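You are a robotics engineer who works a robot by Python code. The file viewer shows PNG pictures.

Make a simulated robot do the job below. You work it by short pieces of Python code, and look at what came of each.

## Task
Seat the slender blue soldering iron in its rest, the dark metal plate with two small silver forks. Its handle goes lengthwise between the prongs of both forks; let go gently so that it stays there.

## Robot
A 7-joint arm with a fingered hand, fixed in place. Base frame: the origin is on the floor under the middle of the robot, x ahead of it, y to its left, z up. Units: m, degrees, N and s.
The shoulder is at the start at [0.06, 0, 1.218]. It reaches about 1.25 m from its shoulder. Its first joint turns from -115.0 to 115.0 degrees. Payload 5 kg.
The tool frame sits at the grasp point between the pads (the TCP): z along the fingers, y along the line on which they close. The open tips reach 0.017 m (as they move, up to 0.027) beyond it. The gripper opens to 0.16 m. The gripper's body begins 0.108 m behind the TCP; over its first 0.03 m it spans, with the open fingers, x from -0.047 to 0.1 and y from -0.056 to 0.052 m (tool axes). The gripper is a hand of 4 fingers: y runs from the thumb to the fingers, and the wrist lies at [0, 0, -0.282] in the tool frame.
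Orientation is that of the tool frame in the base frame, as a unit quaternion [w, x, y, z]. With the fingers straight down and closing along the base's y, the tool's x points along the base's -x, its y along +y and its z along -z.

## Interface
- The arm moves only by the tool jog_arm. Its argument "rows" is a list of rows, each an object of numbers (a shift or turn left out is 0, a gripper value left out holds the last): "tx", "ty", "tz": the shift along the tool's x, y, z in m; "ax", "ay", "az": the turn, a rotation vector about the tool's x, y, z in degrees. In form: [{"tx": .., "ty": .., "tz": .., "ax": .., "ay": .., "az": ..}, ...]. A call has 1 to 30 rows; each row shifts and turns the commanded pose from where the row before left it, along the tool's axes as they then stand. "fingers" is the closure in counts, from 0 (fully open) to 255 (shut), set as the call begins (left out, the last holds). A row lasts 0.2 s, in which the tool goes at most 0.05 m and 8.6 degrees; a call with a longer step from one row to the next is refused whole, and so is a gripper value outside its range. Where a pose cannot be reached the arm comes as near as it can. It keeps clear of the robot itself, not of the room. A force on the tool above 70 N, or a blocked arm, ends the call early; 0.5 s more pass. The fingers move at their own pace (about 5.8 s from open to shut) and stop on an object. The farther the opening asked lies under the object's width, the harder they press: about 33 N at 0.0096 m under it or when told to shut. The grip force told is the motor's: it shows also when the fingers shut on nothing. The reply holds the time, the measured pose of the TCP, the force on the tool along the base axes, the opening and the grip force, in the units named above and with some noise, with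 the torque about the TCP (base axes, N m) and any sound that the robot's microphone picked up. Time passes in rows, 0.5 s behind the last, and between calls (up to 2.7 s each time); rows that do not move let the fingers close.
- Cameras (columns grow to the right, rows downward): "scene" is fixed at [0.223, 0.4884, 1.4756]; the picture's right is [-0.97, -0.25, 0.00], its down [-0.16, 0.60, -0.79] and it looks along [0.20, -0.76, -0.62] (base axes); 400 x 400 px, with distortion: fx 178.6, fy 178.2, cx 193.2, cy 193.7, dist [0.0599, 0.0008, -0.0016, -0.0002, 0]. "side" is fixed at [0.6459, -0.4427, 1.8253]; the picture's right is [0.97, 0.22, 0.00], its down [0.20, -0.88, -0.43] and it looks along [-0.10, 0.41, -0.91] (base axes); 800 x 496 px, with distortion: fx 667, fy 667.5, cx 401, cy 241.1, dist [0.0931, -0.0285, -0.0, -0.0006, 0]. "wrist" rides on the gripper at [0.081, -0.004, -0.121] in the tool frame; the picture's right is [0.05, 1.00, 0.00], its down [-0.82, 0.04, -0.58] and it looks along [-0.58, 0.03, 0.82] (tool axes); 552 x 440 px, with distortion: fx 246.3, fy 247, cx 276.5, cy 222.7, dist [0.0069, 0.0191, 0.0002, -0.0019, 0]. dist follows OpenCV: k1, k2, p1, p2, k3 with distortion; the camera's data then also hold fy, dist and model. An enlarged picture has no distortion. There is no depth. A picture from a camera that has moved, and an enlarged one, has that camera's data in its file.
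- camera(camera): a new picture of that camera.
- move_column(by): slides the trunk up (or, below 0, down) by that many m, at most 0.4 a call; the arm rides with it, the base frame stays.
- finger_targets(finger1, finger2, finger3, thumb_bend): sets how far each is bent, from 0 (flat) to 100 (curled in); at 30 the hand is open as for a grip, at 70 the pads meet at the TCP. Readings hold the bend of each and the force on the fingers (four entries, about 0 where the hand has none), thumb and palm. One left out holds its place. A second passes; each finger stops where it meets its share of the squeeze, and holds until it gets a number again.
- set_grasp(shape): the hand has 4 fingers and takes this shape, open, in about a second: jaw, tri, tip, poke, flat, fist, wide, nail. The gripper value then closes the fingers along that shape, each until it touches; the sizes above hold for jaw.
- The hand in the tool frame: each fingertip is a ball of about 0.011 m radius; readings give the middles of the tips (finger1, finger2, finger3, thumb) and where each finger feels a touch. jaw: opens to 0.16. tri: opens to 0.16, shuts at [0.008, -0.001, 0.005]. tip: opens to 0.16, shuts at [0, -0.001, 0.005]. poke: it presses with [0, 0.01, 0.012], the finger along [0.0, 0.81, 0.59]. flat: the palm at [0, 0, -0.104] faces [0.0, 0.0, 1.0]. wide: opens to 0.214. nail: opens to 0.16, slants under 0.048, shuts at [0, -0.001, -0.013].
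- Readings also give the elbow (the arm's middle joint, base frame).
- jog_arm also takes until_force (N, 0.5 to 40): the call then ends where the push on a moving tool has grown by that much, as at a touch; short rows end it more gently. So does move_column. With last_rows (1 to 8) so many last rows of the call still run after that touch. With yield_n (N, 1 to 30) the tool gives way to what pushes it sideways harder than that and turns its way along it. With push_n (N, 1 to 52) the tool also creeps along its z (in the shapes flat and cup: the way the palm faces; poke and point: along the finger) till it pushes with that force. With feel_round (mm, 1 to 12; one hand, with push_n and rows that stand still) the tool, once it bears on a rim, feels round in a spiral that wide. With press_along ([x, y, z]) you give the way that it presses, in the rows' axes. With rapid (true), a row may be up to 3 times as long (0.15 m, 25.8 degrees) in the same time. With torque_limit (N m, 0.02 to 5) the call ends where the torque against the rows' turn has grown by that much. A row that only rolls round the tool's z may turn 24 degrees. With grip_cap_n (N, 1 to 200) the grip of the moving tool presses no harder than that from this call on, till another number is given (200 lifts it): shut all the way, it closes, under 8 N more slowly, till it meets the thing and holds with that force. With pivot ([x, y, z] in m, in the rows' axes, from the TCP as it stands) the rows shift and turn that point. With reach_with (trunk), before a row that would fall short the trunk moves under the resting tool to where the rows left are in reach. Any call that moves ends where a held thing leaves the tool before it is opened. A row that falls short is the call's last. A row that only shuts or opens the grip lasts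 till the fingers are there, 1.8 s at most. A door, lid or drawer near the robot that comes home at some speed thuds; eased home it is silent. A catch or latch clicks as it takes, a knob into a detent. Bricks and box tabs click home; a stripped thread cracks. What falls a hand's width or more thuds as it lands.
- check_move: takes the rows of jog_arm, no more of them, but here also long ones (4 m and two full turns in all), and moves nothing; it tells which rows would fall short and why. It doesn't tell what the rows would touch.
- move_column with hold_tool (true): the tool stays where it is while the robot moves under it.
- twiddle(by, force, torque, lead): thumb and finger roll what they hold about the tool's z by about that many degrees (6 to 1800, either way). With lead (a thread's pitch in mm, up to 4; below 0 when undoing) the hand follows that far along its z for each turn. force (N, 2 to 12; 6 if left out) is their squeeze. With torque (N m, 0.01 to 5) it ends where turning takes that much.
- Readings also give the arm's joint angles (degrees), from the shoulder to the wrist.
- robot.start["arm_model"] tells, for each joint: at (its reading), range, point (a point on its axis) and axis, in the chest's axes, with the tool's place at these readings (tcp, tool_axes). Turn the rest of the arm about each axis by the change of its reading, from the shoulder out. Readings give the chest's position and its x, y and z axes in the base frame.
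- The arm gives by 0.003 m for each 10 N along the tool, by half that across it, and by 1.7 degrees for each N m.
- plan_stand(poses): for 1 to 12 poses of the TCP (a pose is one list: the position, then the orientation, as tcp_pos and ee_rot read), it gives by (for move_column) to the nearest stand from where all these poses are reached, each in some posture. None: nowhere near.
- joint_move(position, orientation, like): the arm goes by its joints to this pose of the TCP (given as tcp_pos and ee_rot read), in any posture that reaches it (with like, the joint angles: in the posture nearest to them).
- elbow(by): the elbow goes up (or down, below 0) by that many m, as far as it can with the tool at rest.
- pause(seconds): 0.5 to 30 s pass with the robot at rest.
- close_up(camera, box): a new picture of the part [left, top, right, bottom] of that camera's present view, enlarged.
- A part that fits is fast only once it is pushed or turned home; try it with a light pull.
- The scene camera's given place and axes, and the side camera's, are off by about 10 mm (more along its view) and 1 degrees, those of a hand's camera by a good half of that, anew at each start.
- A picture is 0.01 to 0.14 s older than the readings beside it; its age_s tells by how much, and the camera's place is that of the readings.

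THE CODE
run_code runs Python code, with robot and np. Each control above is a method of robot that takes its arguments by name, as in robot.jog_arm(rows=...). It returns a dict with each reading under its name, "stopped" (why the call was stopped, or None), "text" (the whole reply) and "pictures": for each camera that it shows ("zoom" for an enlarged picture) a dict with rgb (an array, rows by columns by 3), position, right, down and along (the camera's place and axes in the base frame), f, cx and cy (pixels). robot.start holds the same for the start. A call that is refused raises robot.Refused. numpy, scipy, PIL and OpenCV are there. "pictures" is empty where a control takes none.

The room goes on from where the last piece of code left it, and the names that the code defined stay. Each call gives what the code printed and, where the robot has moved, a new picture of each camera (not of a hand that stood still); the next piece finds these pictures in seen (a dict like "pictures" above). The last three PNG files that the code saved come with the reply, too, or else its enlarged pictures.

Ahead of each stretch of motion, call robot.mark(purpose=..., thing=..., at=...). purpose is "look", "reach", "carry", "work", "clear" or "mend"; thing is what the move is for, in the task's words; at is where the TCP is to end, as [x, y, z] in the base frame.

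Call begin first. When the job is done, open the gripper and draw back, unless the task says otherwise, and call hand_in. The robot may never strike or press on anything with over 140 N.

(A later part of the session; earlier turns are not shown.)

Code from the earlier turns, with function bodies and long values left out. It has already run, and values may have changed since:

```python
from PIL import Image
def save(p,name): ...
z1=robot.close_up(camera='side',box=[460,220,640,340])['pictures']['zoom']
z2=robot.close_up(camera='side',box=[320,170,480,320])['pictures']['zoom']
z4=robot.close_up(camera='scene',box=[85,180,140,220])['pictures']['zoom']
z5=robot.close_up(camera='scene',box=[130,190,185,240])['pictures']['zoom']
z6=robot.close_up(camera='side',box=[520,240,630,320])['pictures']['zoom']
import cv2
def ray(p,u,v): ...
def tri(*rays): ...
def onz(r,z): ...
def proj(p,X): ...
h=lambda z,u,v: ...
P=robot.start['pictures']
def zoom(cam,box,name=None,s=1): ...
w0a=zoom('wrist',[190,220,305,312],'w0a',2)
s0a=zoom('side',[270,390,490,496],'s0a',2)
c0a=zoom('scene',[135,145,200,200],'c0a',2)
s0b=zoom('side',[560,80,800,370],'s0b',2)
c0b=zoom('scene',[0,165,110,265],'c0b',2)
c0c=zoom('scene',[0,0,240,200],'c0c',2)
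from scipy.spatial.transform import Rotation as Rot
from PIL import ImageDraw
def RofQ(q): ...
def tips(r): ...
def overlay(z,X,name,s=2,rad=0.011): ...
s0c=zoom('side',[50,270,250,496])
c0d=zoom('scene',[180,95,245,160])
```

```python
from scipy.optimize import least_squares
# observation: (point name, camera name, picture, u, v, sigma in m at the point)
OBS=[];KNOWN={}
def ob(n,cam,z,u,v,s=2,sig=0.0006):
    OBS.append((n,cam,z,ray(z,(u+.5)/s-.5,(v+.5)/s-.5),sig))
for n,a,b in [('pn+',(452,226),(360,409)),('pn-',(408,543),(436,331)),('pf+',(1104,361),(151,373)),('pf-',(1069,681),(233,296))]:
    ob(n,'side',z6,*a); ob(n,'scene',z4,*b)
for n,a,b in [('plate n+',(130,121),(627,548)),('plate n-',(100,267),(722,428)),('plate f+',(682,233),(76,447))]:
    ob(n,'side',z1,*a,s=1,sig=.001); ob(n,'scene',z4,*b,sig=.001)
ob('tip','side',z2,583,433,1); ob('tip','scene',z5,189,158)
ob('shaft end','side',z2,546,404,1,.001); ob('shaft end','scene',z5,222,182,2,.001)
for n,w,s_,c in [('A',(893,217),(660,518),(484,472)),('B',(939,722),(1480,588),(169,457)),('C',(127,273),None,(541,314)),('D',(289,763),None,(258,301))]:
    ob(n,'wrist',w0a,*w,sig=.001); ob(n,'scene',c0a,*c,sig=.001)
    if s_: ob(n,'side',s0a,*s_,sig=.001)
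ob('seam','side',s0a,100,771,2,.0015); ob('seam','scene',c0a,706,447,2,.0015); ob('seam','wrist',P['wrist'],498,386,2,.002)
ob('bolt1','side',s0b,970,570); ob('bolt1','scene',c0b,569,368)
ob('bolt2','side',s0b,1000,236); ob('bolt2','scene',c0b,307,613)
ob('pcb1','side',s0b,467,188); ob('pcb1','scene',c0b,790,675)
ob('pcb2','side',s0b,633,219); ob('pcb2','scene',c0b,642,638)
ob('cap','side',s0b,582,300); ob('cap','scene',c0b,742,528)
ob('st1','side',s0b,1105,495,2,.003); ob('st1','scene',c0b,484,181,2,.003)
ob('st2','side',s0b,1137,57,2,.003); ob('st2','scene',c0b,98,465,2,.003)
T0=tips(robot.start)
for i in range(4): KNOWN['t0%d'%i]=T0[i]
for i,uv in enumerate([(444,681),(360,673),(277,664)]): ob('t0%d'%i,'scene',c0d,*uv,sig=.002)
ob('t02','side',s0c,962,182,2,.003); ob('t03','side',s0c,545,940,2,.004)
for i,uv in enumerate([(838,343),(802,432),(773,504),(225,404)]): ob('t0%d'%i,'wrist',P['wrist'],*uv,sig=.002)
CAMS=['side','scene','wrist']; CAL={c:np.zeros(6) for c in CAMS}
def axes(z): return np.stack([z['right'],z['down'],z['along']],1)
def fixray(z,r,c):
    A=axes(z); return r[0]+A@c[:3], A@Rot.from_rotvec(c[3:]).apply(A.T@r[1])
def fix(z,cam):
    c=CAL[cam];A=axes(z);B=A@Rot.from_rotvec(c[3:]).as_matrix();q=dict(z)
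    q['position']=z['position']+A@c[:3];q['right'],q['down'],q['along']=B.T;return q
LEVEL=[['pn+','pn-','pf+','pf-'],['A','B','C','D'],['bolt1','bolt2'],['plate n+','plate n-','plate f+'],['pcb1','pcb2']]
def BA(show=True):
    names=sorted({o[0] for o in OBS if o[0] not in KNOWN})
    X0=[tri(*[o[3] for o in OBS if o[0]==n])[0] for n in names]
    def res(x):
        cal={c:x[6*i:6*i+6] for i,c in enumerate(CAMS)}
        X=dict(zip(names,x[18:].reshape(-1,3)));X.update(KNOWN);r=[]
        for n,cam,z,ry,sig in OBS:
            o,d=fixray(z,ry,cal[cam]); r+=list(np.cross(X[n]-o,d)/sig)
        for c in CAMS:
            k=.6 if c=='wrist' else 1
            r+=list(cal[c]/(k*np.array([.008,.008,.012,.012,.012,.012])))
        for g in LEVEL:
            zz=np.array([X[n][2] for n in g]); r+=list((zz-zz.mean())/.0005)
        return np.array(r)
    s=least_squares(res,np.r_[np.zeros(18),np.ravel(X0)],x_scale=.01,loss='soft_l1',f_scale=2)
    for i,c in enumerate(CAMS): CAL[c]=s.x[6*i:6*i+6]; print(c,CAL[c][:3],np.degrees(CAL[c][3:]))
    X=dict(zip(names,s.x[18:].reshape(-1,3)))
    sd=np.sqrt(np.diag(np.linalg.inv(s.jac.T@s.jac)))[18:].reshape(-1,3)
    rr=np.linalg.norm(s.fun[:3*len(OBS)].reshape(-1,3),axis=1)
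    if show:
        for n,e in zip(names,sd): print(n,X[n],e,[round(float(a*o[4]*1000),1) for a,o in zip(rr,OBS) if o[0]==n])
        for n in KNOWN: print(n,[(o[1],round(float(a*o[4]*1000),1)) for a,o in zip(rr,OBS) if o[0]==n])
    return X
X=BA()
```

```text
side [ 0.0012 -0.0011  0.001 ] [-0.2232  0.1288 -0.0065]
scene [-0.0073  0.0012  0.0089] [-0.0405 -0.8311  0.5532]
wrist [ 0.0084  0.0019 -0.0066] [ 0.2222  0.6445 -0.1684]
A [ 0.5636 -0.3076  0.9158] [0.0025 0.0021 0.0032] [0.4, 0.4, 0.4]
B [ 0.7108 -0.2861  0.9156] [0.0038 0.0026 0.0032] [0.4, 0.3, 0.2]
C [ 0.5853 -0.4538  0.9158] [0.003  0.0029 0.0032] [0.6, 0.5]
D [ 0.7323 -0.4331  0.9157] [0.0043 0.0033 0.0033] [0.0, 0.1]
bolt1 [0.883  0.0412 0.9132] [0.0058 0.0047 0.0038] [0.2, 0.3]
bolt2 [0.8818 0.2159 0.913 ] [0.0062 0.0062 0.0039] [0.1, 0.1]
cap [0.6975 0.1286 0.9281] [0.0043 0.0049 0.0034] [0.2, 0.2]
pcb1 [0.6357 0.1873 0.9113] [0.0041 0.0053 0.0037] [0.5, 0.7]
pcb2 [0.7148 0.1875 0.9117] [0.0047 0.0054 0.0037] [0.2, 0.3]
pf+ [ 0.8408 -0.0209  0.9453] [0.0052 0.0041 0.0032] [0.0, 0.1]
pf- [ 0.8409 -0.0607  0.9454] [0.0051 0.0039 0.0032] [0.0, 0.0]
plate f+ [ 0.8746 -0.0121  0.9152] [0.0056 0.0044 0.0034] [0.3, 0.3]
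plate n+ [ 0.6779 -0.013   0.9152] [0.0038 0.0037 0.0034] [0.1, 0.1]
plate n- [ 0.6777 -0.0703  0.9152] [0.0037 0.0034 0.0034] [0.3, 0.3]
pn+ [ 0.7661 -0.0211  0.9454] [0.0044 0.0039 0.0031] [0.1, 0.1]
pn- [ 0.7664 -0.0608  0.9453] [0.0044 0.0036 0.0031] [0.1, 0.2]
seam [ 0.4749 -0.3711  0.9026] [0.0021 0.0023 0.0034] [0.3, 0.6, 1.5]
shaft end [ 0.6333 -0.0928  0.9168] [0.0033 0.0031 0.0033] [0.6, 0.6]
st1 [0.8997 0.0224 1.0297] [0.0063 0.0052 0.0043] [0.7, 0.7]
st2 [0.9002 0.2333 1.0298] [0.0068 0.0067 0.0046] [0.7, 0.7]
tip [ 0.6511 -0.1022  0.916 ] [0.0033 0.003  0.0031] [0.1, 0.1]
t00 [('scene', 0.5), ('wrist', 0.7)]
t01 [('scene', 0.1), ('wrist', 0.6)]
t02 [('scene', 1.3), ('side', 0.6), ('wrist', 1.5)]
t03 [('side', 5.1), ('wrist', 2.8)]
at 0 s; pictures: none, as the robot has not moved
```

```python
Z2=fix(z2,'side')
zc=0.9165
for n,uv in [('rear',(228,163)),('front',(433,317)),('tip',(583,433)),('edge1',(345,216)),('edge2',(313,256))]:
    print(n,onz(ray(Z2,*uv),zc))
S=fix(s0b,'side')
cord=[(1350,680),(1335,730),(1335,810),(1315,885),(1270,922),(1210,936),(1130,920),(1040,870),(960,800),(880,735),(800,712),(720,700),(680,680),(560,585),(440,510),(300,420),(220,370),(150,353),(70,365),(10,400)]
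C=np.array([onz(h(S,*p),0.912) for p in cord]+[onz(ray(Z2,206,135),.91),onz(ray(Z2,225,160),.916)])
print(C[0],C[5],np.cumsum(np.linalg.norm(np.diff(C,axis=0),axis=1)))
# shelf edge: a line along y
Cc=fix(c0c,'scene')
for uv in [(0,342),(530,245)]:
    o1,d1=h(Cc,*uv); o2,d2=h(S,1580,50)
    t=np.linalg.solve(np.array([[d1[0],-d2[0]],[d1[2],-d2[2]]]),(o2-o1)[[0,2]]); print('shelf',o1+t[0]*d1)
print('wall',onz(h(S,1445,850),.904), 'yellow',onz(h(Cc,420,555),.91))
def Ryaw(a,pitch=0):
    a=np.radians(a); x=np.array([np.cos(a),np.sin(a),0]); z=np.array([0,0,-1.]); return np.stack([x,np.cross(z,x),z],1)@Rot.from_euler('y',pitch,degrees=True).as_matrix()
def rowsof(poses):
    rows=[]
    for (p0,R0),(p1,R1) in zip(poses[:-1],poses[1:]):
        t=R0.T@(np.array(p1)-p0); a=np.degrees(Rot.from_matrix(R0.T@R1).as_rotvec())
        rows.append(dict(zip(['tx','ty','tz','ax','ay','az'],map(float,np.r_[t,a]))))
    return rows
st=robot.start
way=[(np.array(st['tcp_pos']),RofQ(st['ee_rot']))]+[(np.array(p),Ryaw(a)) for p,a in [([.53,-.04,1.0],153),([.53,-.04,.922],153),([.6,-.05,1.33],120),([.66,-.25,1.3],70),([.72,-.28,1.03],20),([.80,-.04,1.0],0),([.80,-.04,.94],0)]]
print(robot.check_move(rows=rowsof(way))['text'])
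```

```text
rear [ 0.4678 -0.0104  0.9165]
front [ 0.5758 -0.0639  0.9165]
tip [ 0.6509 -0.1025  0.9165]
edge1 [ 0.5262 -0.0245  0.9165]
edge2 [ 0.5169 -0.0471  0.9165]
[1.0445 0.0263 0.912 ] [ 0.9914 -0.1     0.912 ] [0.0252 0.0612 0.0965 0.1229 0.149  0.1809 0.2202 0.2616 0.3028 0.3368 0.3704 0.3889 0.454  0.5157 0.5909 0.6347 0.6675 0.7041 0.7361 0.7614 0.7811]
shelf [0.8903 0.0612 1.3805]
shelf [ 0.8895 -1.0631  1.382 ]
wall [ 1.0878 -0.0381  0.904 ] yellow [ 0.9484 -0.4949  0.91  ]
every row is in reach
fingertips at the last pose, as now bent (base frame): [[0.831, -0.131, 0.932], [0.801, -0.131, 0.932], [0.771, -0.131, 0.932], [0.801, 0.051, 0.935]]
at 0 s; pictures: scene, wrist, side
```

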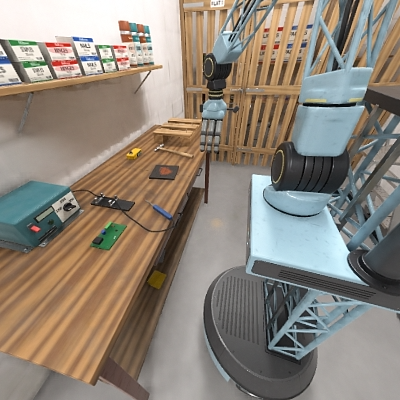

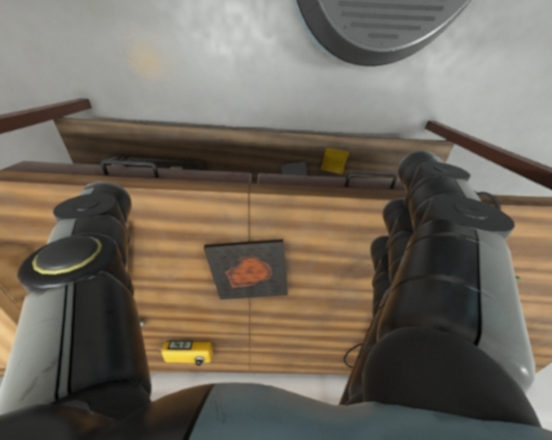

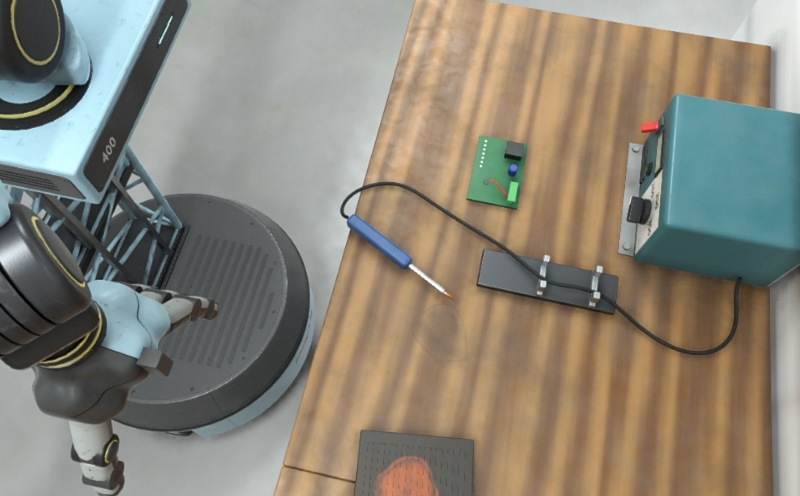

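```python
from scipy.interpolate import CubicSpline, PchipInterpolator
def path(way,n,ease=True):
    # way: rows of x,y,z,yaw[,pitch]
    W=np.array([list(w)+[0]*(5-len(w)) for w in way],float)
    wt=np.array([1,1,1,.004,.004])
    s=np.r_[0,np.cumsum(np.linalg.norm(np.diff(W*wt,axis=0),axis=1))]
    f=PchipInterpolator(s,W)
    ss=np.linspace(0,s[-1],400); L=np.r_[0,np.cumsum(np.linalg.norm(np.diff(f(ss)*wt,axis=0),axis=1))]
    k=np.arange(n)+.5; v=np.minimum(1,np.minimum(k,n-k)/max(1,min(4,n/3))) if ease else np.ones(n)
    return f(np.interp(np.cumsum(v)/v.sum()*L[-1],L,ss))
CMD=[np.array(st['tcp_pos']),Ryaw(180)]
def plan(Q): return rowsof([tuple(CMD)]+[(q[:3],Ryaw(q[3],q[4])) for q in Q])
def go(Q,**kw):
    global last
    last=robot.jog_arm(rows=plan(Q),**kw)
    if last['stopped']: CMD[:]=[np.array(last['tcp_pos']),RofQ(last['ee_rot'])]
    else: CMD[:]=[Q[-1][:3].copy(),Ryaw(Q[-1][3],Q[-1][4])]
    print(last['text']); R=RofQ(last['ee_rot']); print('yaw',np.degrees(np.arctan2(R[1,0],R[0,0])),'z',R[:,2])
    return last
robot.mark(purpose='reach',thing='blue soldering iron',at=[0.522,-0.037,0.93])
r=robot.set_grasp(shape='tip'); print(r['fingertips'],r['opening'])
Q=path([[*CMD[0],180],[.47,-.12,1.08,160],[.522,-.037,.995,153.4]],19)
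r1=go(Q,fingers=185)
```

```text
[[0.03, 0.1181, -0.0086], [0.0001, 0.09, 0.0063], [-0.0305, 0.1174, -0.0096], [-0.0004, -0.093, 0.004]] 0.16
time: 5.2
tcp_pos: [0.5233, -0.0376, 0.9938]
ee_rot: [0.0, 0.23, 0.973, -0.001]
wrist_force: [-0.5, 0.3, -0.6]
torque: [0.0, 0.04, -0.01]
opening: 0.0442
gripper_force: 0.1
shape: tip
bend: [2.0, 59.0, 2.0, 59.0]
finger forces: [0.0, 0.0, 0.0, 0.0, 0.0, 0.0]
fingertips: [[0.0294, 0.1243, -0.0139], [0.001, 0.0319, 0.0048], [-0.0305, 0.1238, -0.0142], [0.0001, -0.0355, 0.004]]
joint angles: [34.2, 24.6, 33.9, 132.3, -28.0, 30.0, -41.3]
elbow: [0.272, -0.118, 1.6587]
joints allow a turn about the tool's z of: [300.0, -170.0]
trunk travel left (down, up): [-0.573, 0.417]
chest position: [-0.0012, -0.0001, 1.2176]
chest axes: [[1.0, 0.0, -0.0002], [0.0, 1.0, 0.0], [0.0002, 0.0, 1.0]]
yaw 153.40085701275427 z [-0.0005 -0.0019 -1.    ]
at 5 s; pictures: scene, wrist, side
```

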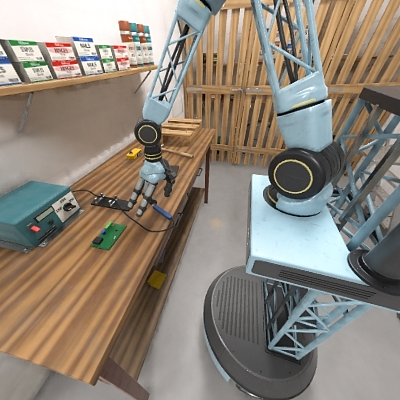

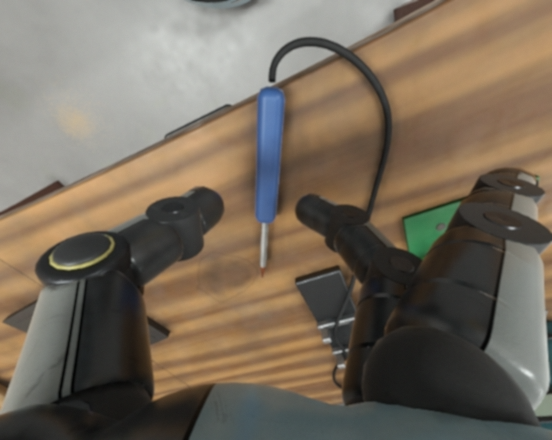

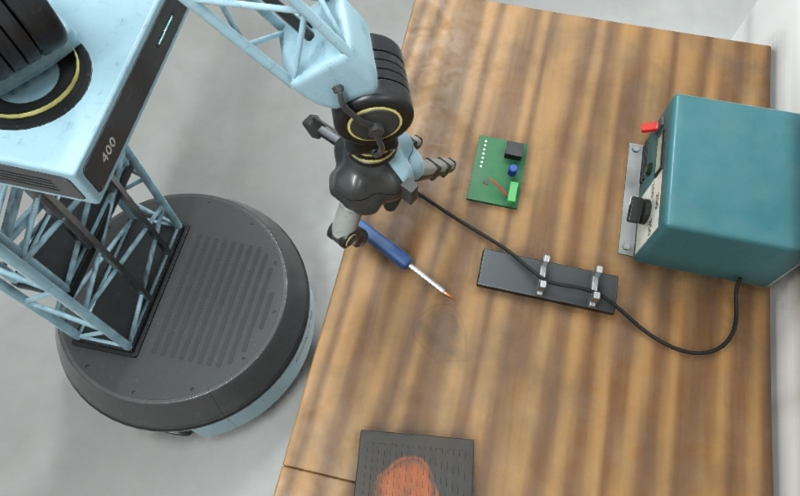

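```python
T1=tips(r1)
w1a=zoom('wrist',[160,70,380,290]); overlay(fix(w1a,'wrist'),T1,'w1a')
w1b=zoom('wrist',[240,230,400,370],'w1b',2)
c1a=zoom('scene',[115,165,180,230]); overlay(fix(c1a,'scene'),T1,'c1a')
```

```text
at 5 s; pictures: w1a.png, w1b.png, c1a.png
```

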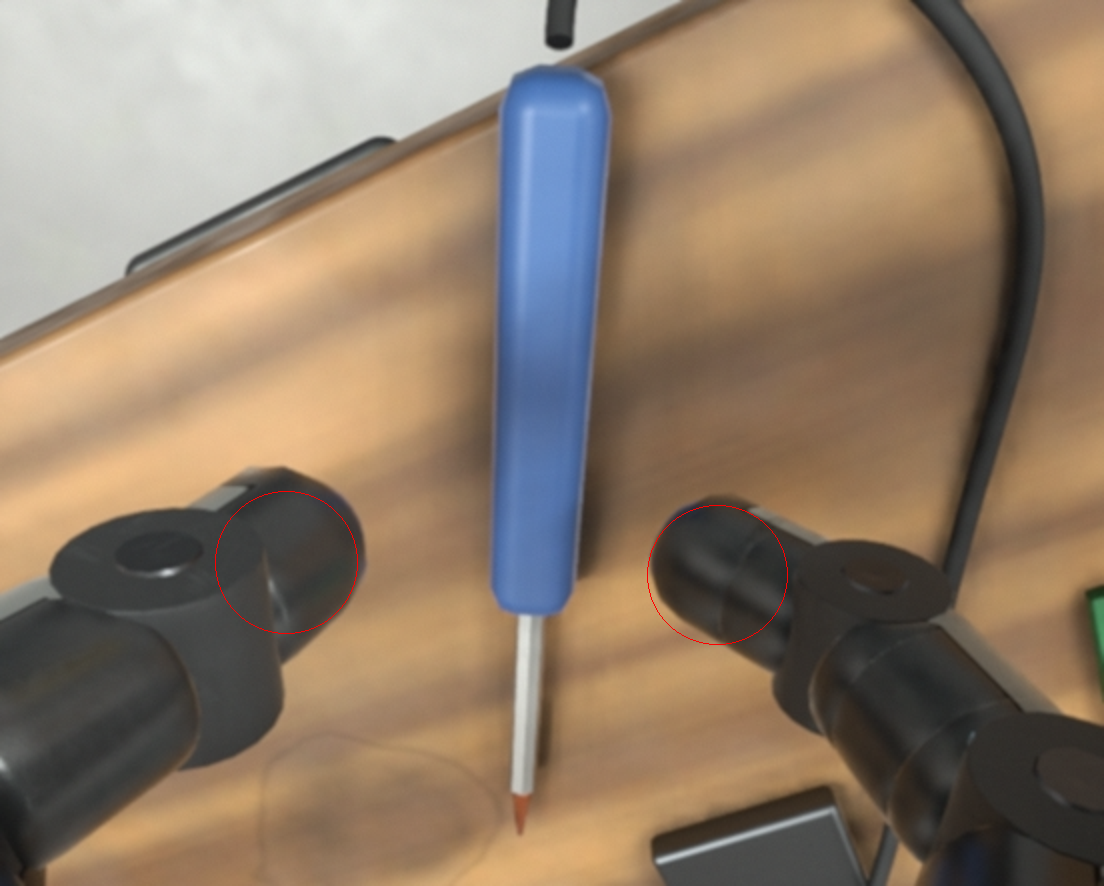

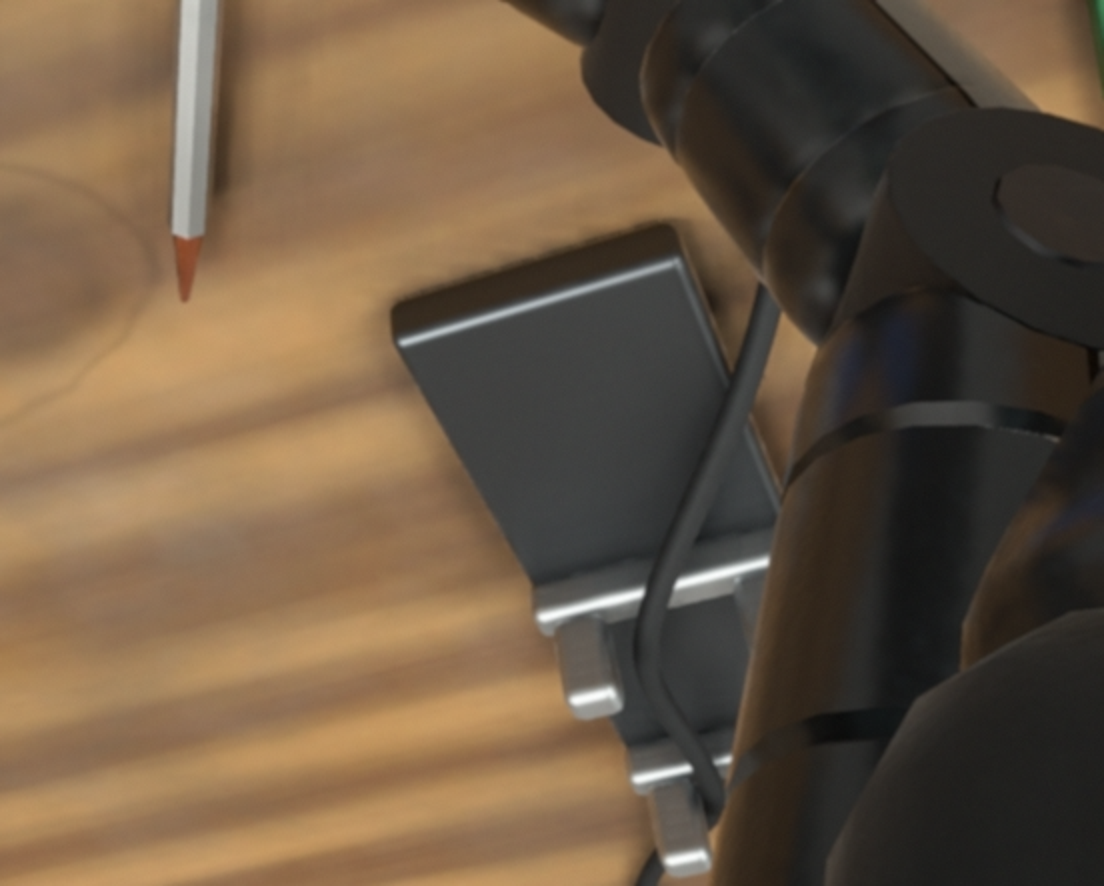

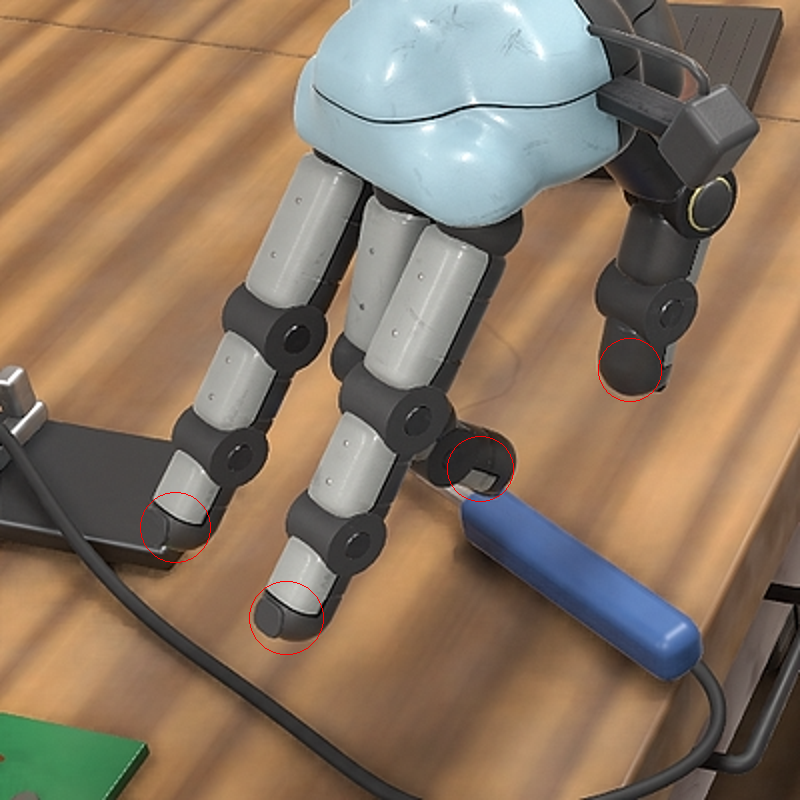

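```python
ob('tip','wrist',w1b,184,302,2,.0005); ob('shaft end','wrist',w1b,188,232,2,.001)
ob('plate n-','wrist',w1b,400,347,2,.001); ob('plate n+','wrist',w1b,682,259,2,.001)
ob('pn-','wrist',w1b,596,707); ob('pf-','wrist',w1b,686,867)
for i in range(4): KNOWN['t1%d'%i]=T1[i]
ob('t11','wrist',w1a,720,567,2,.001); ob('t13','wrist',w1a,281,552,2,.001)
ob('t13','scene',c1a,632,362,2,.0012); ob('t10','scene',c1a,288,608,2,.0015); ob('t12','scene',c1a,178,517,2,.0015)
X=BA()
W=fix(w1a,'wrist'); zc=X['tip'][2]
e={n:onz(h(W,*uv),zc) for n,uv in dict(rear=(556,66),l1=(500,140),r1=(609,140),l2=(492,570),r2=(577,570),tip=(520,835),cordend=(559,42)).items()}
for n in e: print(n,e[n])
print('width',np.linalg.norm(e['l1']-e['r1']),np.linalg.norm(e['l2']-e['r2']))
m1=(e['l1']+e['r1'])/2; m2=(e['l2']+e['r2'])/2; d=m1-e['tip']; print(m1,m2,np.degrees(np.arctan2(d[1],d[0])))
Z2=fix(z2,'side')
print(onz(ray(Z2,228,163),zc),onz(ray(Z2,433,317),zc))
print('plate bottom',tri(h(W,654,840),h(fix(z4,'scene'),726,452)),tri(h(fix(w1b,'wrist'),672,223),h(fix(z4,'scene'),635,571)))
```

```text
side [ 0.0027 -0.0022 -0.0005] [-0.1957  0.0669 -0.1815]
scene [-0.0055  0.0032  0.0046] [-0.0222 -0.952   0.389 ]
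wrist [ 0.008  0.003 -0.006] [ 0.3157  0.8261 -0.3665]
A [ 0.5646 -0.3063  0.9146] [0.0013 0.0018 0.002 ] [0.6, 0.5, 0.4]
B [ 0.7122 -0.2841  0.9144] [0.0016 0.0021 0.0021] [0.4, 0.4, 0.2]
C [ 0.5868 -0.4528  0.9146] [0.0019 0.0026 0.0021] [0.8, 0.6]
D [ 0.7341 -0.4313  0.9145] [0.0024 0.0028 0.0021] [0.0, 0.0]
bolt1 [0.884  0.0452 0.9114] [0.0023 0.0017 0.0023] [0.2, 0.3]
bolt2 [0.8823 0.2206 0.9112] [0.0026 0.0017 0.0024] [0.1, 0.1]
cap [0.6975 0.1323 0.9264] [0.0018 0.0014 0.0021] [0.2, 0.2]
pcb1 [0.6352 0.191  0.9096] [0.0019 0.0014 0.0023] [0.6, 0.7]
pcb2 [0.7147 0.1915 0.9099] [0.0021 0.0014 0.0023] [0.2, 0.3]
pf+ [ 0.8419 -0.0174  0.9437] [0.0019 0.0017 0.0019] [0.0, 0.1]
pf- [ 0.8421 -0.0575  0.9437] [0.0019 0.0017 0.0019] [0.2, 0.2, 0.3]
plate f+ [ 0.8757 -0.0085  0.9137] [0.0022 0.0019 0.0021] [0.3, 0.4]
plate n+ [ 0.6782 -0.0099  0.9137] [0.0016 0.0014 0.002 ] [0.2, 0.2, 0.2]
plate n- [ 0.6786 -0.0672  0.9138] [0.0016 0.0016 0.002 ] [1.0, 0.2, 1.3]
pn+ [ 0.7669 -0.0179  0.9439] [0.0017 0.0016 0.0019] [0.1, 0.1]
pn- [ 0.7673 -0.0577  0.9437] [0.0017 0.0015 0.0019] [0.1, 0.1, 0.1]
seam [ 0.4757 -0.3703  0.9015] [0.0016 0.0022 0.0025] [0.3, 0.5, 1.2]
shaft end [ 0.6338 -0.0905  0.9155] [0.0014 0.0016 0.002 ] [0.6, 0.7, 0.3]
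st1 [0.901  0.0264 1.0283] [0.0035 0.003  0.0037] [0.6, 0.6]
st2 [0.9008 0.2382 1.0284] [0.0039 0.003  0.0038] [0.7, 0.7]
tip [ 0.6516 -0.0998  0.9143] [0.0013 0.0015 0.0018] [0.0, 0.2, 0.1]
t00 [('scene', 0.6), ('wrist', 0.5)]
t01 [('scene', 0.7), ('wrist', 0.9)]
t02 [('scene', 1.3), ('side', 0.5), ('wrist', 1.9)]
t03 [('side', 5.1), ('wrist', 2.2)]
t10 [('scene', 0.4)]
t11 [('wrist', 0.6)]
t12 [('scene', 0.6)]
t13 [('wrist', 0.8), ('scene', 0.7)]
rear [ 0.4697 -0.0081  0.9143]
l1 [ 0.4769 -0.0229  0.9143]
r1 [ 0.485  -0.0038  0.9143]
l2 [ 0.5634 -0.0664  0.9143]
r2 [ 0.5716 -0.0472  0.9143]
tip [ 0.6514 -0.0996  0.9143]
cordend [ 0.4664 -0.0061  0.9143]
width 0.020714994942890294 0.020867304281405718
[ 0.4809 -0.0134  0.9143] [ 0.5675 -0.0568  0.9143] 153.165520035385
[ 0.4672 -0.0079  0.9143] [ 0.5759 -0.0613  0.9143]
plate bottom (array([ 0.6789, -0.0664,  0.9047]), [0.0004, 0.0004]) (array([ 0.6775, -0.0095,  0.9048]), [0.0002, 0.0002])
at 5 s; pictures: none, as the robot has not moved
```

```python
CMD[0]=(CMD[0]+np.array(r1['tcp_pos']))/2
G=np.array([.5262,-.0362,.9225])
robot.mark(purpose='reach',thing='blue soldering iron',at=G.tolist())
r2=go(path([[*CMD[0],153.4],[*G,153.3]],8),fingers=200)
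T2=tips(r2)
w2a=zoom('wrist',[160,100,380,330]); overlay(fix(w2a,'wrist'),T2,'w2a')
c2a=zoom('scene',[125,180,185,240],'c2a',2)
s2a=zoom('side',[320,190,460,300],'s2a',1)
```

```text
time: 7.0
tcp_pos: [0.525, -0.0364, 0.9217]
ee_rot: [0.0, 0.23, 0.973, -0.001]
wrist_force: [-1.3, -0.7, 0.6]
torque: [-0.01, 0.01, 0.01]
opening: 0.0347
gripper_force: 0.0
shape: tip
bend: [3.0, 61.0, 3.0, 62.0]
finger forces: [0.0, 0.0, 0.1, 0.0, 0.0, 0.0]
fingertips: [[0.0297, 0.1218, -0.0119], [-0.0004, 0.0287, 0.0058], [-0.0298, 0.1214, -0.0121], [-0.0001, -0.0297, 0.0042]]
joint angles: [25.7, 32.2, 24.2, 132.4, -36.6, 21.8, -33.6]
elbow: [0.3349, -0.1143, 1.6176]
joints allow a turn about the tool's z of: [300.0, -170.0]
trunk travel left (down, up): [-0.573, 0.417]
chest position: [-0.0014, -0.0002, 1.2176]
chest axes: [[1.0, 0.0, 0.0], [0.0, 1.0, 0.0], [0.0, 0.0, 1.0]]
yaw 153.40085701275427 z [-0.0005 -0.0019 -1.    ]
at 7 s; pictures: scene, wrist, side, w2a.png, c2a.png, s2a.png
```

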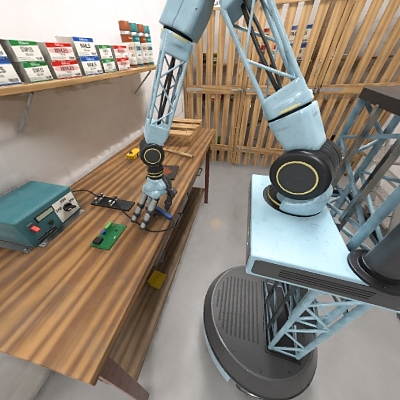

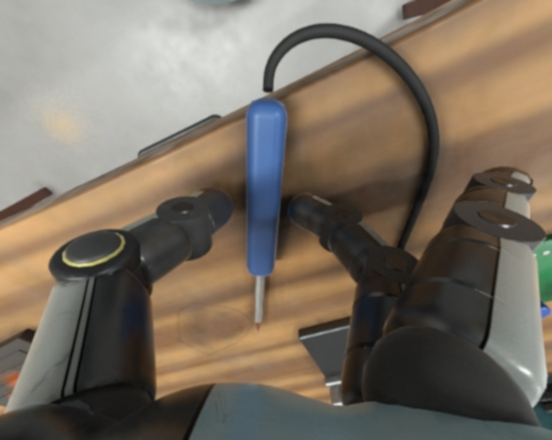

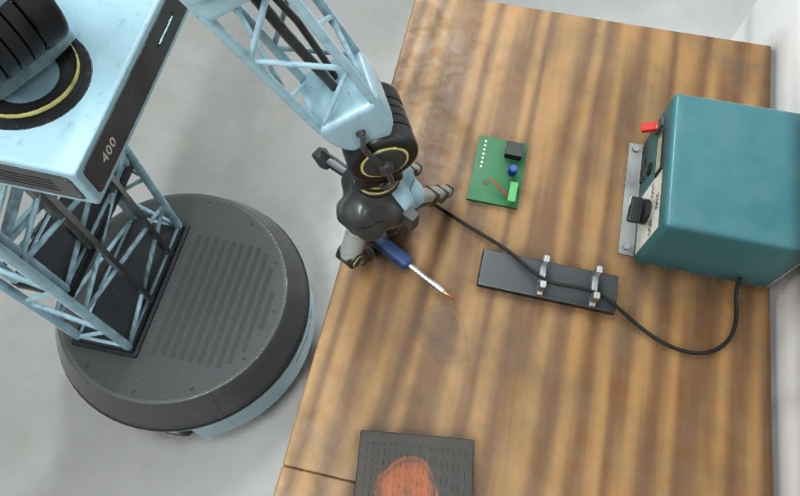

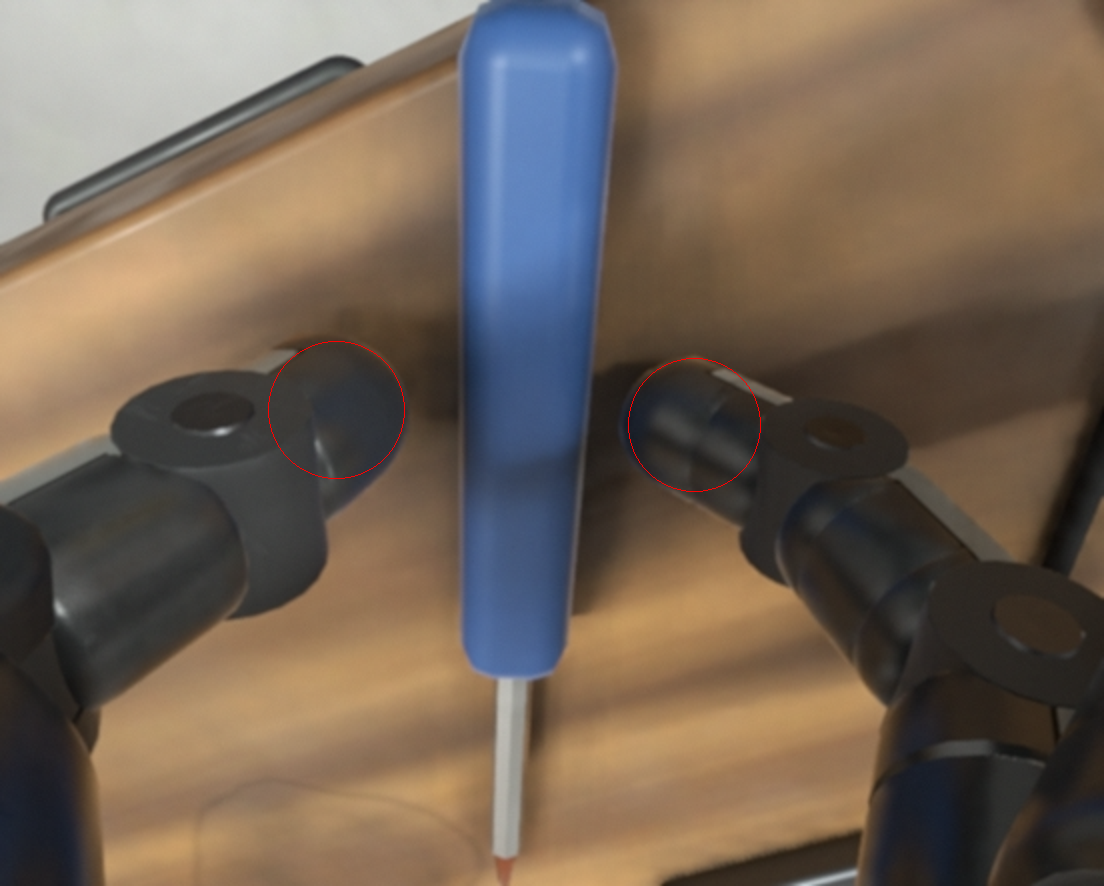

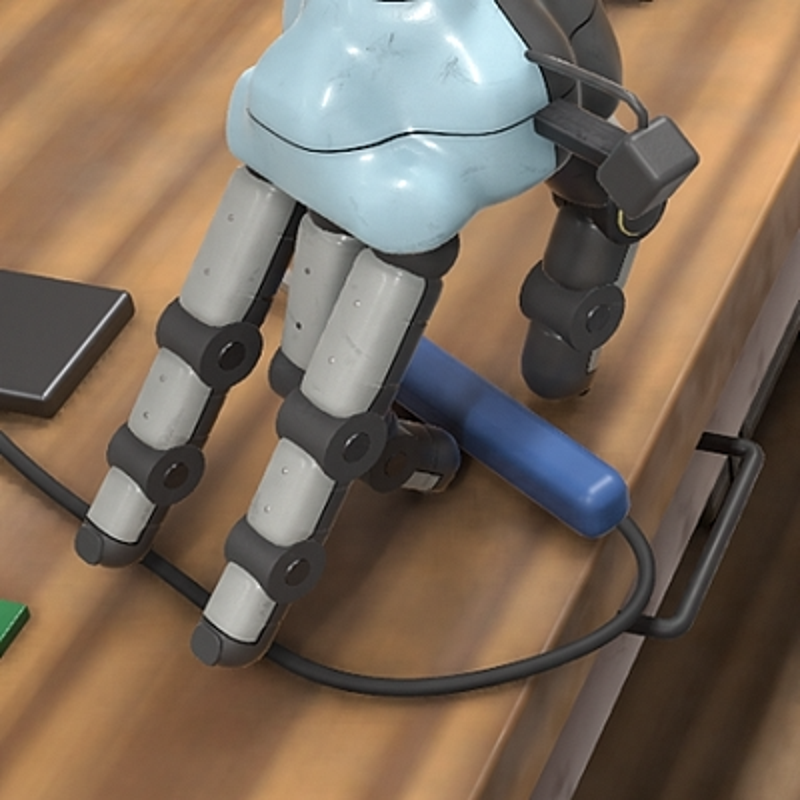

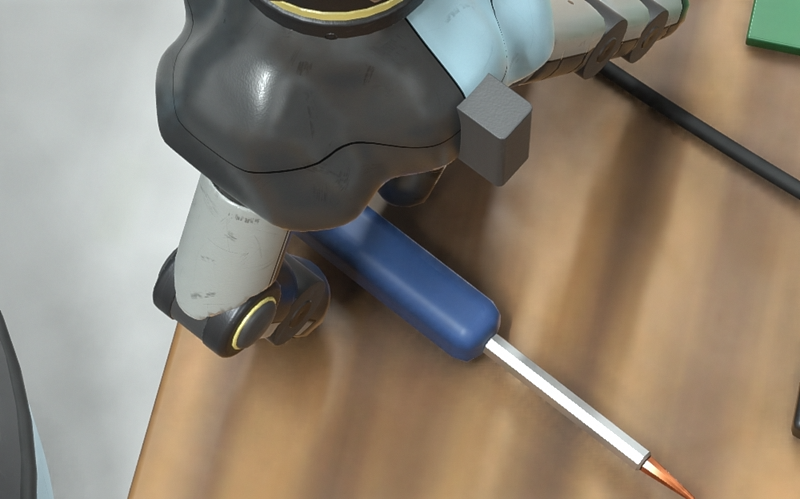

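```python
w2b=zoom('wrist',[130,80,400,345],'w2b',2)
def bluemask(z):
    a=z['rgb'].astype(float); m=((a[...,2]-a[...,0])>25)&((a[...,2]-a[...,1])>18)
    n,l,s,_=cv2.connectedComponentsWithStats(m.astype(np.uint8)); return l==(1+np.argmax(s[1:,4]))
def handle_on(z,cam,zc):
    m=bluemask(z); c=max(cv2.findContours(m.astype(np.uint8),0,1)[0],key=len)[:,0]; F=fix(z,cam)
    p=np.array([onz(ray(F,u,v),zc)[:2] for u,v in c]); (cx,cy),(a,b),an=cv2.minAreaRect((p*1000).astype(np.float32)); return np.round([cx,cy,a,b,an],1)
for zc in (.910,.914,.918): print(zc,handle_on(w1a,'wrist',zc),handle_on(w2b,'wrist',zc),handle_on(z2,'side',zc))
```

```text
0.91 [526.3 -36.3  20.9 125.2  63.3] [528.4 -37.5  21.1 129.6  63.6] [519.7 -31.2  23.3 121.5  63.1]
0.914 [524.8 -35.6  20.6 122.9  63.3] [526.3 -36.4  20.5 125.9  63.6] [520.2 -32.9  23.2 121.   63.1]
0.918 [523.4 -34.8  20.2 120.5  63.3] [524.1 -35.2  19.9 122.2  63.6] [520.8 -34.7  23.1 120.4  63.1]
at 7 s; pictures: w2b.png
```

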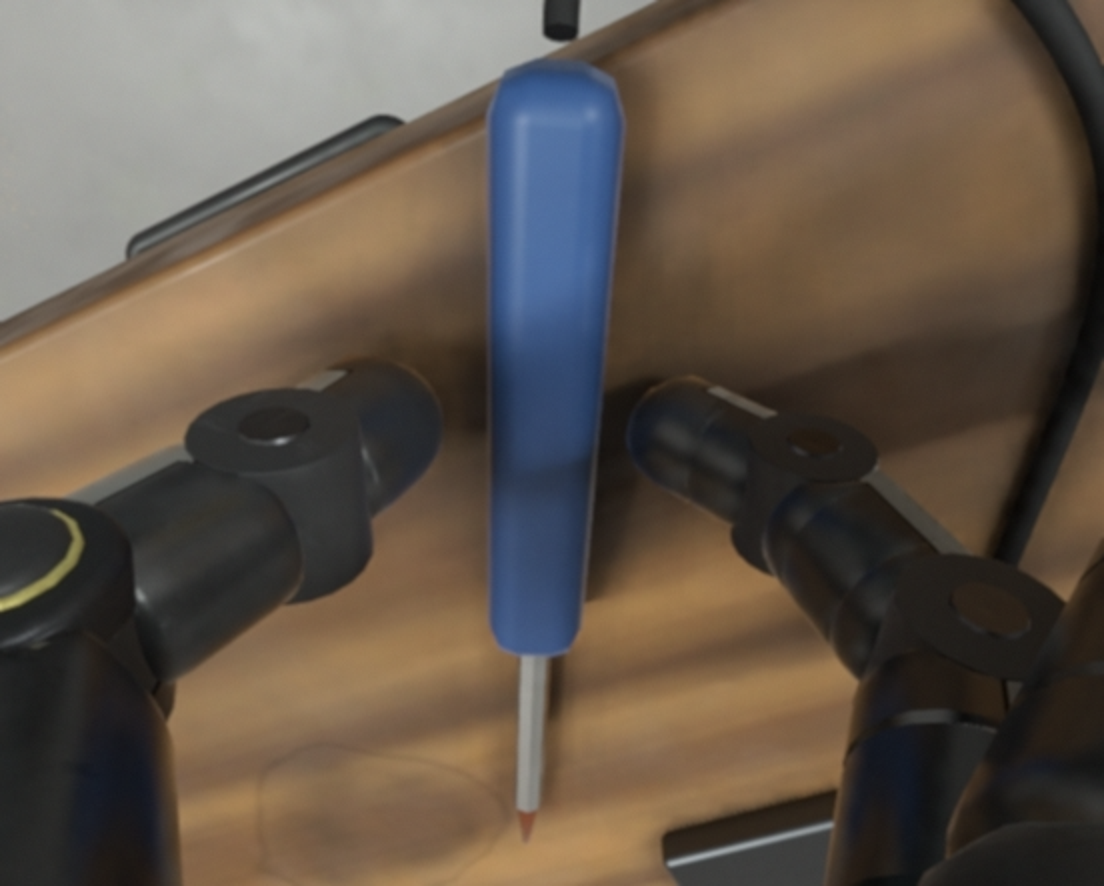

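```python
G2=CMD[0]+CMD[1][:,1]*.001+np.array([0,0,-.0004])
r3=go(np.array([[*G2,153.3,0]]*4),fingers=255,grip_cap_n=22)
w3=zoom('wrist',[130,80,400,345],'w3',2)
c3=zoom('scene',[125,180,185,240],'c3',2)
```

```text
time: 8.3
tcp_pos: [0.5261, -0.0351, 0.922]
ee_rot: [0.0, 0.23, 0.973, -0.001]
wrist_force: [0.3, -0.1, -0.3]
mean force: [-0.08, -0.05, 0.27]
torque: [0.03, 0.02, 0.0]
opening: 0.0175
gripper_force: 22.1
shape: tip
bend: [6.0, 66.0, 6.0, 66.0]
finger forces: [0.0, 16.1, 0.1, 0.0, 16.0, 0.0]
fingertips: [[0.0298, 0.1193, -0.0095], [-0.0002, 0.0193, 0.006], [-0.0301, 0.119, -0.011], [-0.0002, -0.0192, 0.0033]]
touch: [-, [-0.0002, 0.012, 0.0043], -, [0.0002, -0.008, 0.0042]]
joint angles: [25.4, 32.3, 24.1, 132.3, -36.6, 21.7, -33.4]
elbow: [0.3381, -0.1136, 1.6191]
joints allow a turn about the tool's z of: [300.0, -170.0]
trunk travel left (down, up): [-0.573, 0.417]
chest position: [-0.0012, -0.0001, 1.2176]
chest axes: [[1.0, 0.0, -0.0001], [0.0, 1.0, 0.0], [0.0001, 0.0, 1.0]]
yaw 153.40085701275427 z [-0.0005 -0.0019 -1.    ]
at 8 s; pictures: scene, wrist, side, w3.png, c3.png
```

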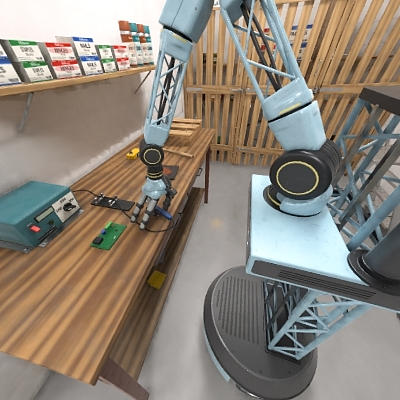

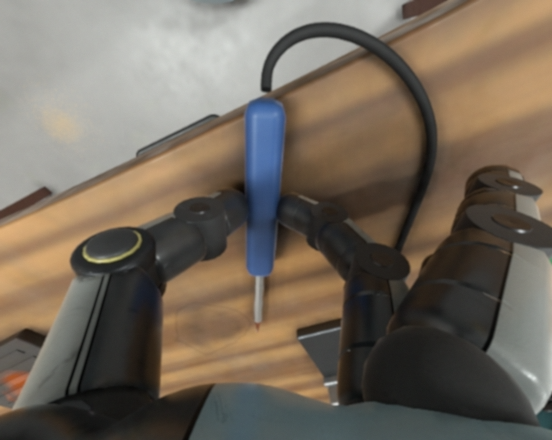

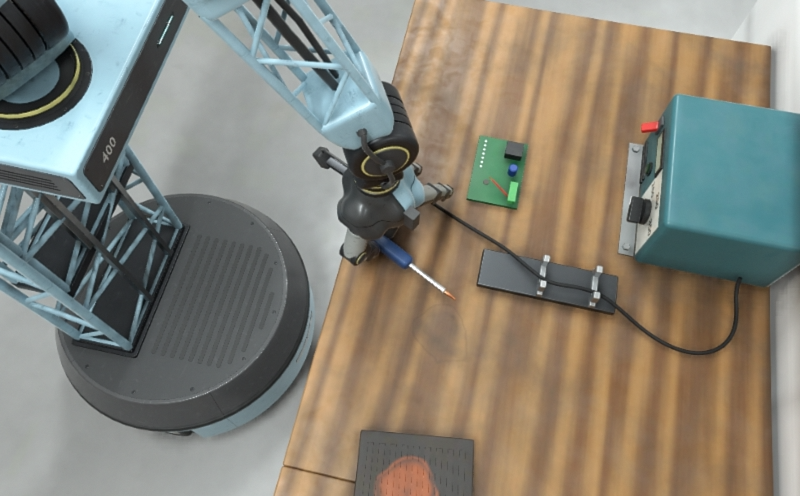

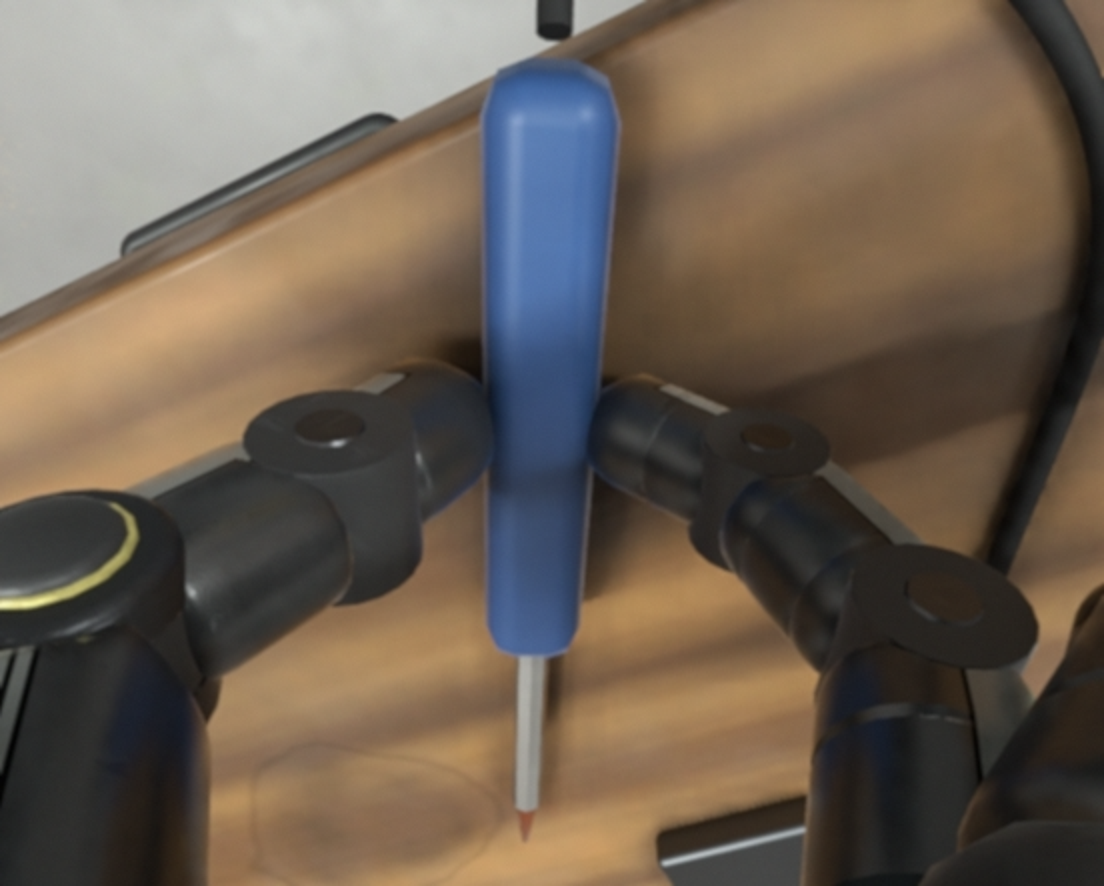

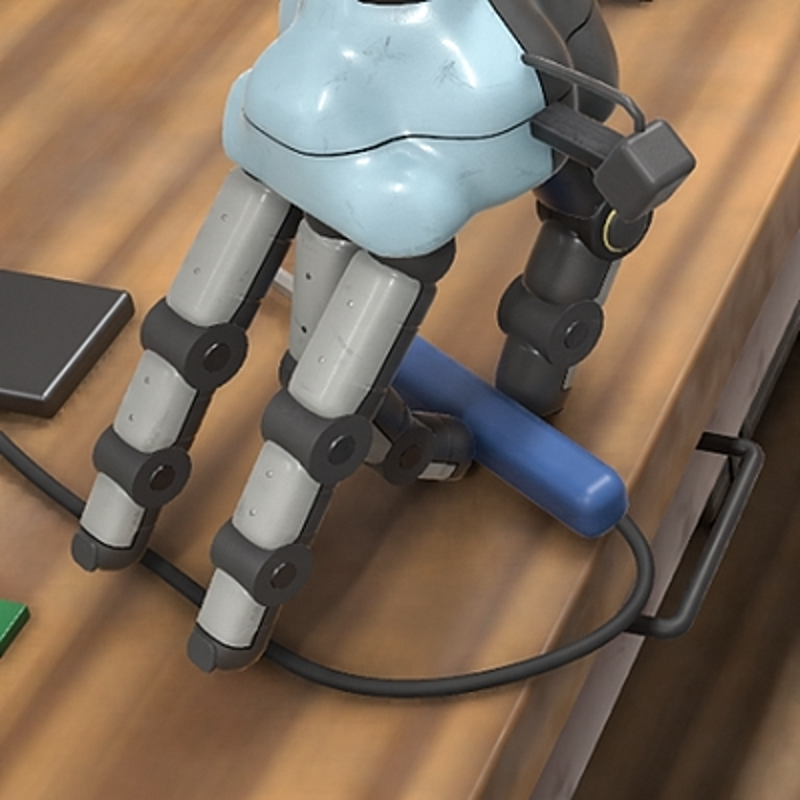

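```python
robot.mark(purpose='carry',thing='blue soldering iron',at=[0.575,-0.07,1.17])
r4=go(path([[*CMD[0],153.3],[CMD[0][0]+.002,CMD[0][1]-.001,.98,152],[.575,-.07,1.17,130]],14))
w4=zoom('wrist',[130,80,400,345],'w4',1)
c4=zoom('scene',[60,110,200,250],'c4',2)
```

```text
time: 11.5
tcp_pos: [0.5749, -0.0698, 1.1691]
ee_rot: [-0.002, 0.421, 0.907, -0.002]
wrist_force: [0.1, -0.3, -0.2]
torque: [-0.01, 0.0, -0.03]
opening: 0.0184
gripper_force: 22.5
shape: tip
bend: [27.0, 66.0, 27.0, 66.0]
finger forces: [0.0, 19.1, 0.0, 0.0, 19.1, 0.0]
fingertips: [[0.0295, 0.0947, 0.0038], [-0.0002, 0.0193, 0.006], [-0.0299, 0.0951, 0.003], [-0.0002, -0.0192, 0.0033]]
touch: [-, [0.0, 0.0118, 0.0048], -, [0.0004, -0.0089, 0.0044]]
joint angles: [41.4, 12.6, 37.9, 117.8, -9.8, 52.9, -38.4]
elbow: [0.182, -0.0731, 1.6962]
joints allow a turn about the tool's z of: [220.0, -190.0]
trunk travel left (down, up): [-0.573, 0.417]
chest position: [-0.001, -0.0001, 1.2172]
chest axes: [[1.0, 0.0, -0.0003], [0.0, 1.0, 0.0], [0.0003, 0.0, 1.0]]
yaw 130.20130305394056 z [-0.0053 -0.0019 -1.    ]
at 12 s; pictures: scene, wrist, side, w4.png, c4.png
```

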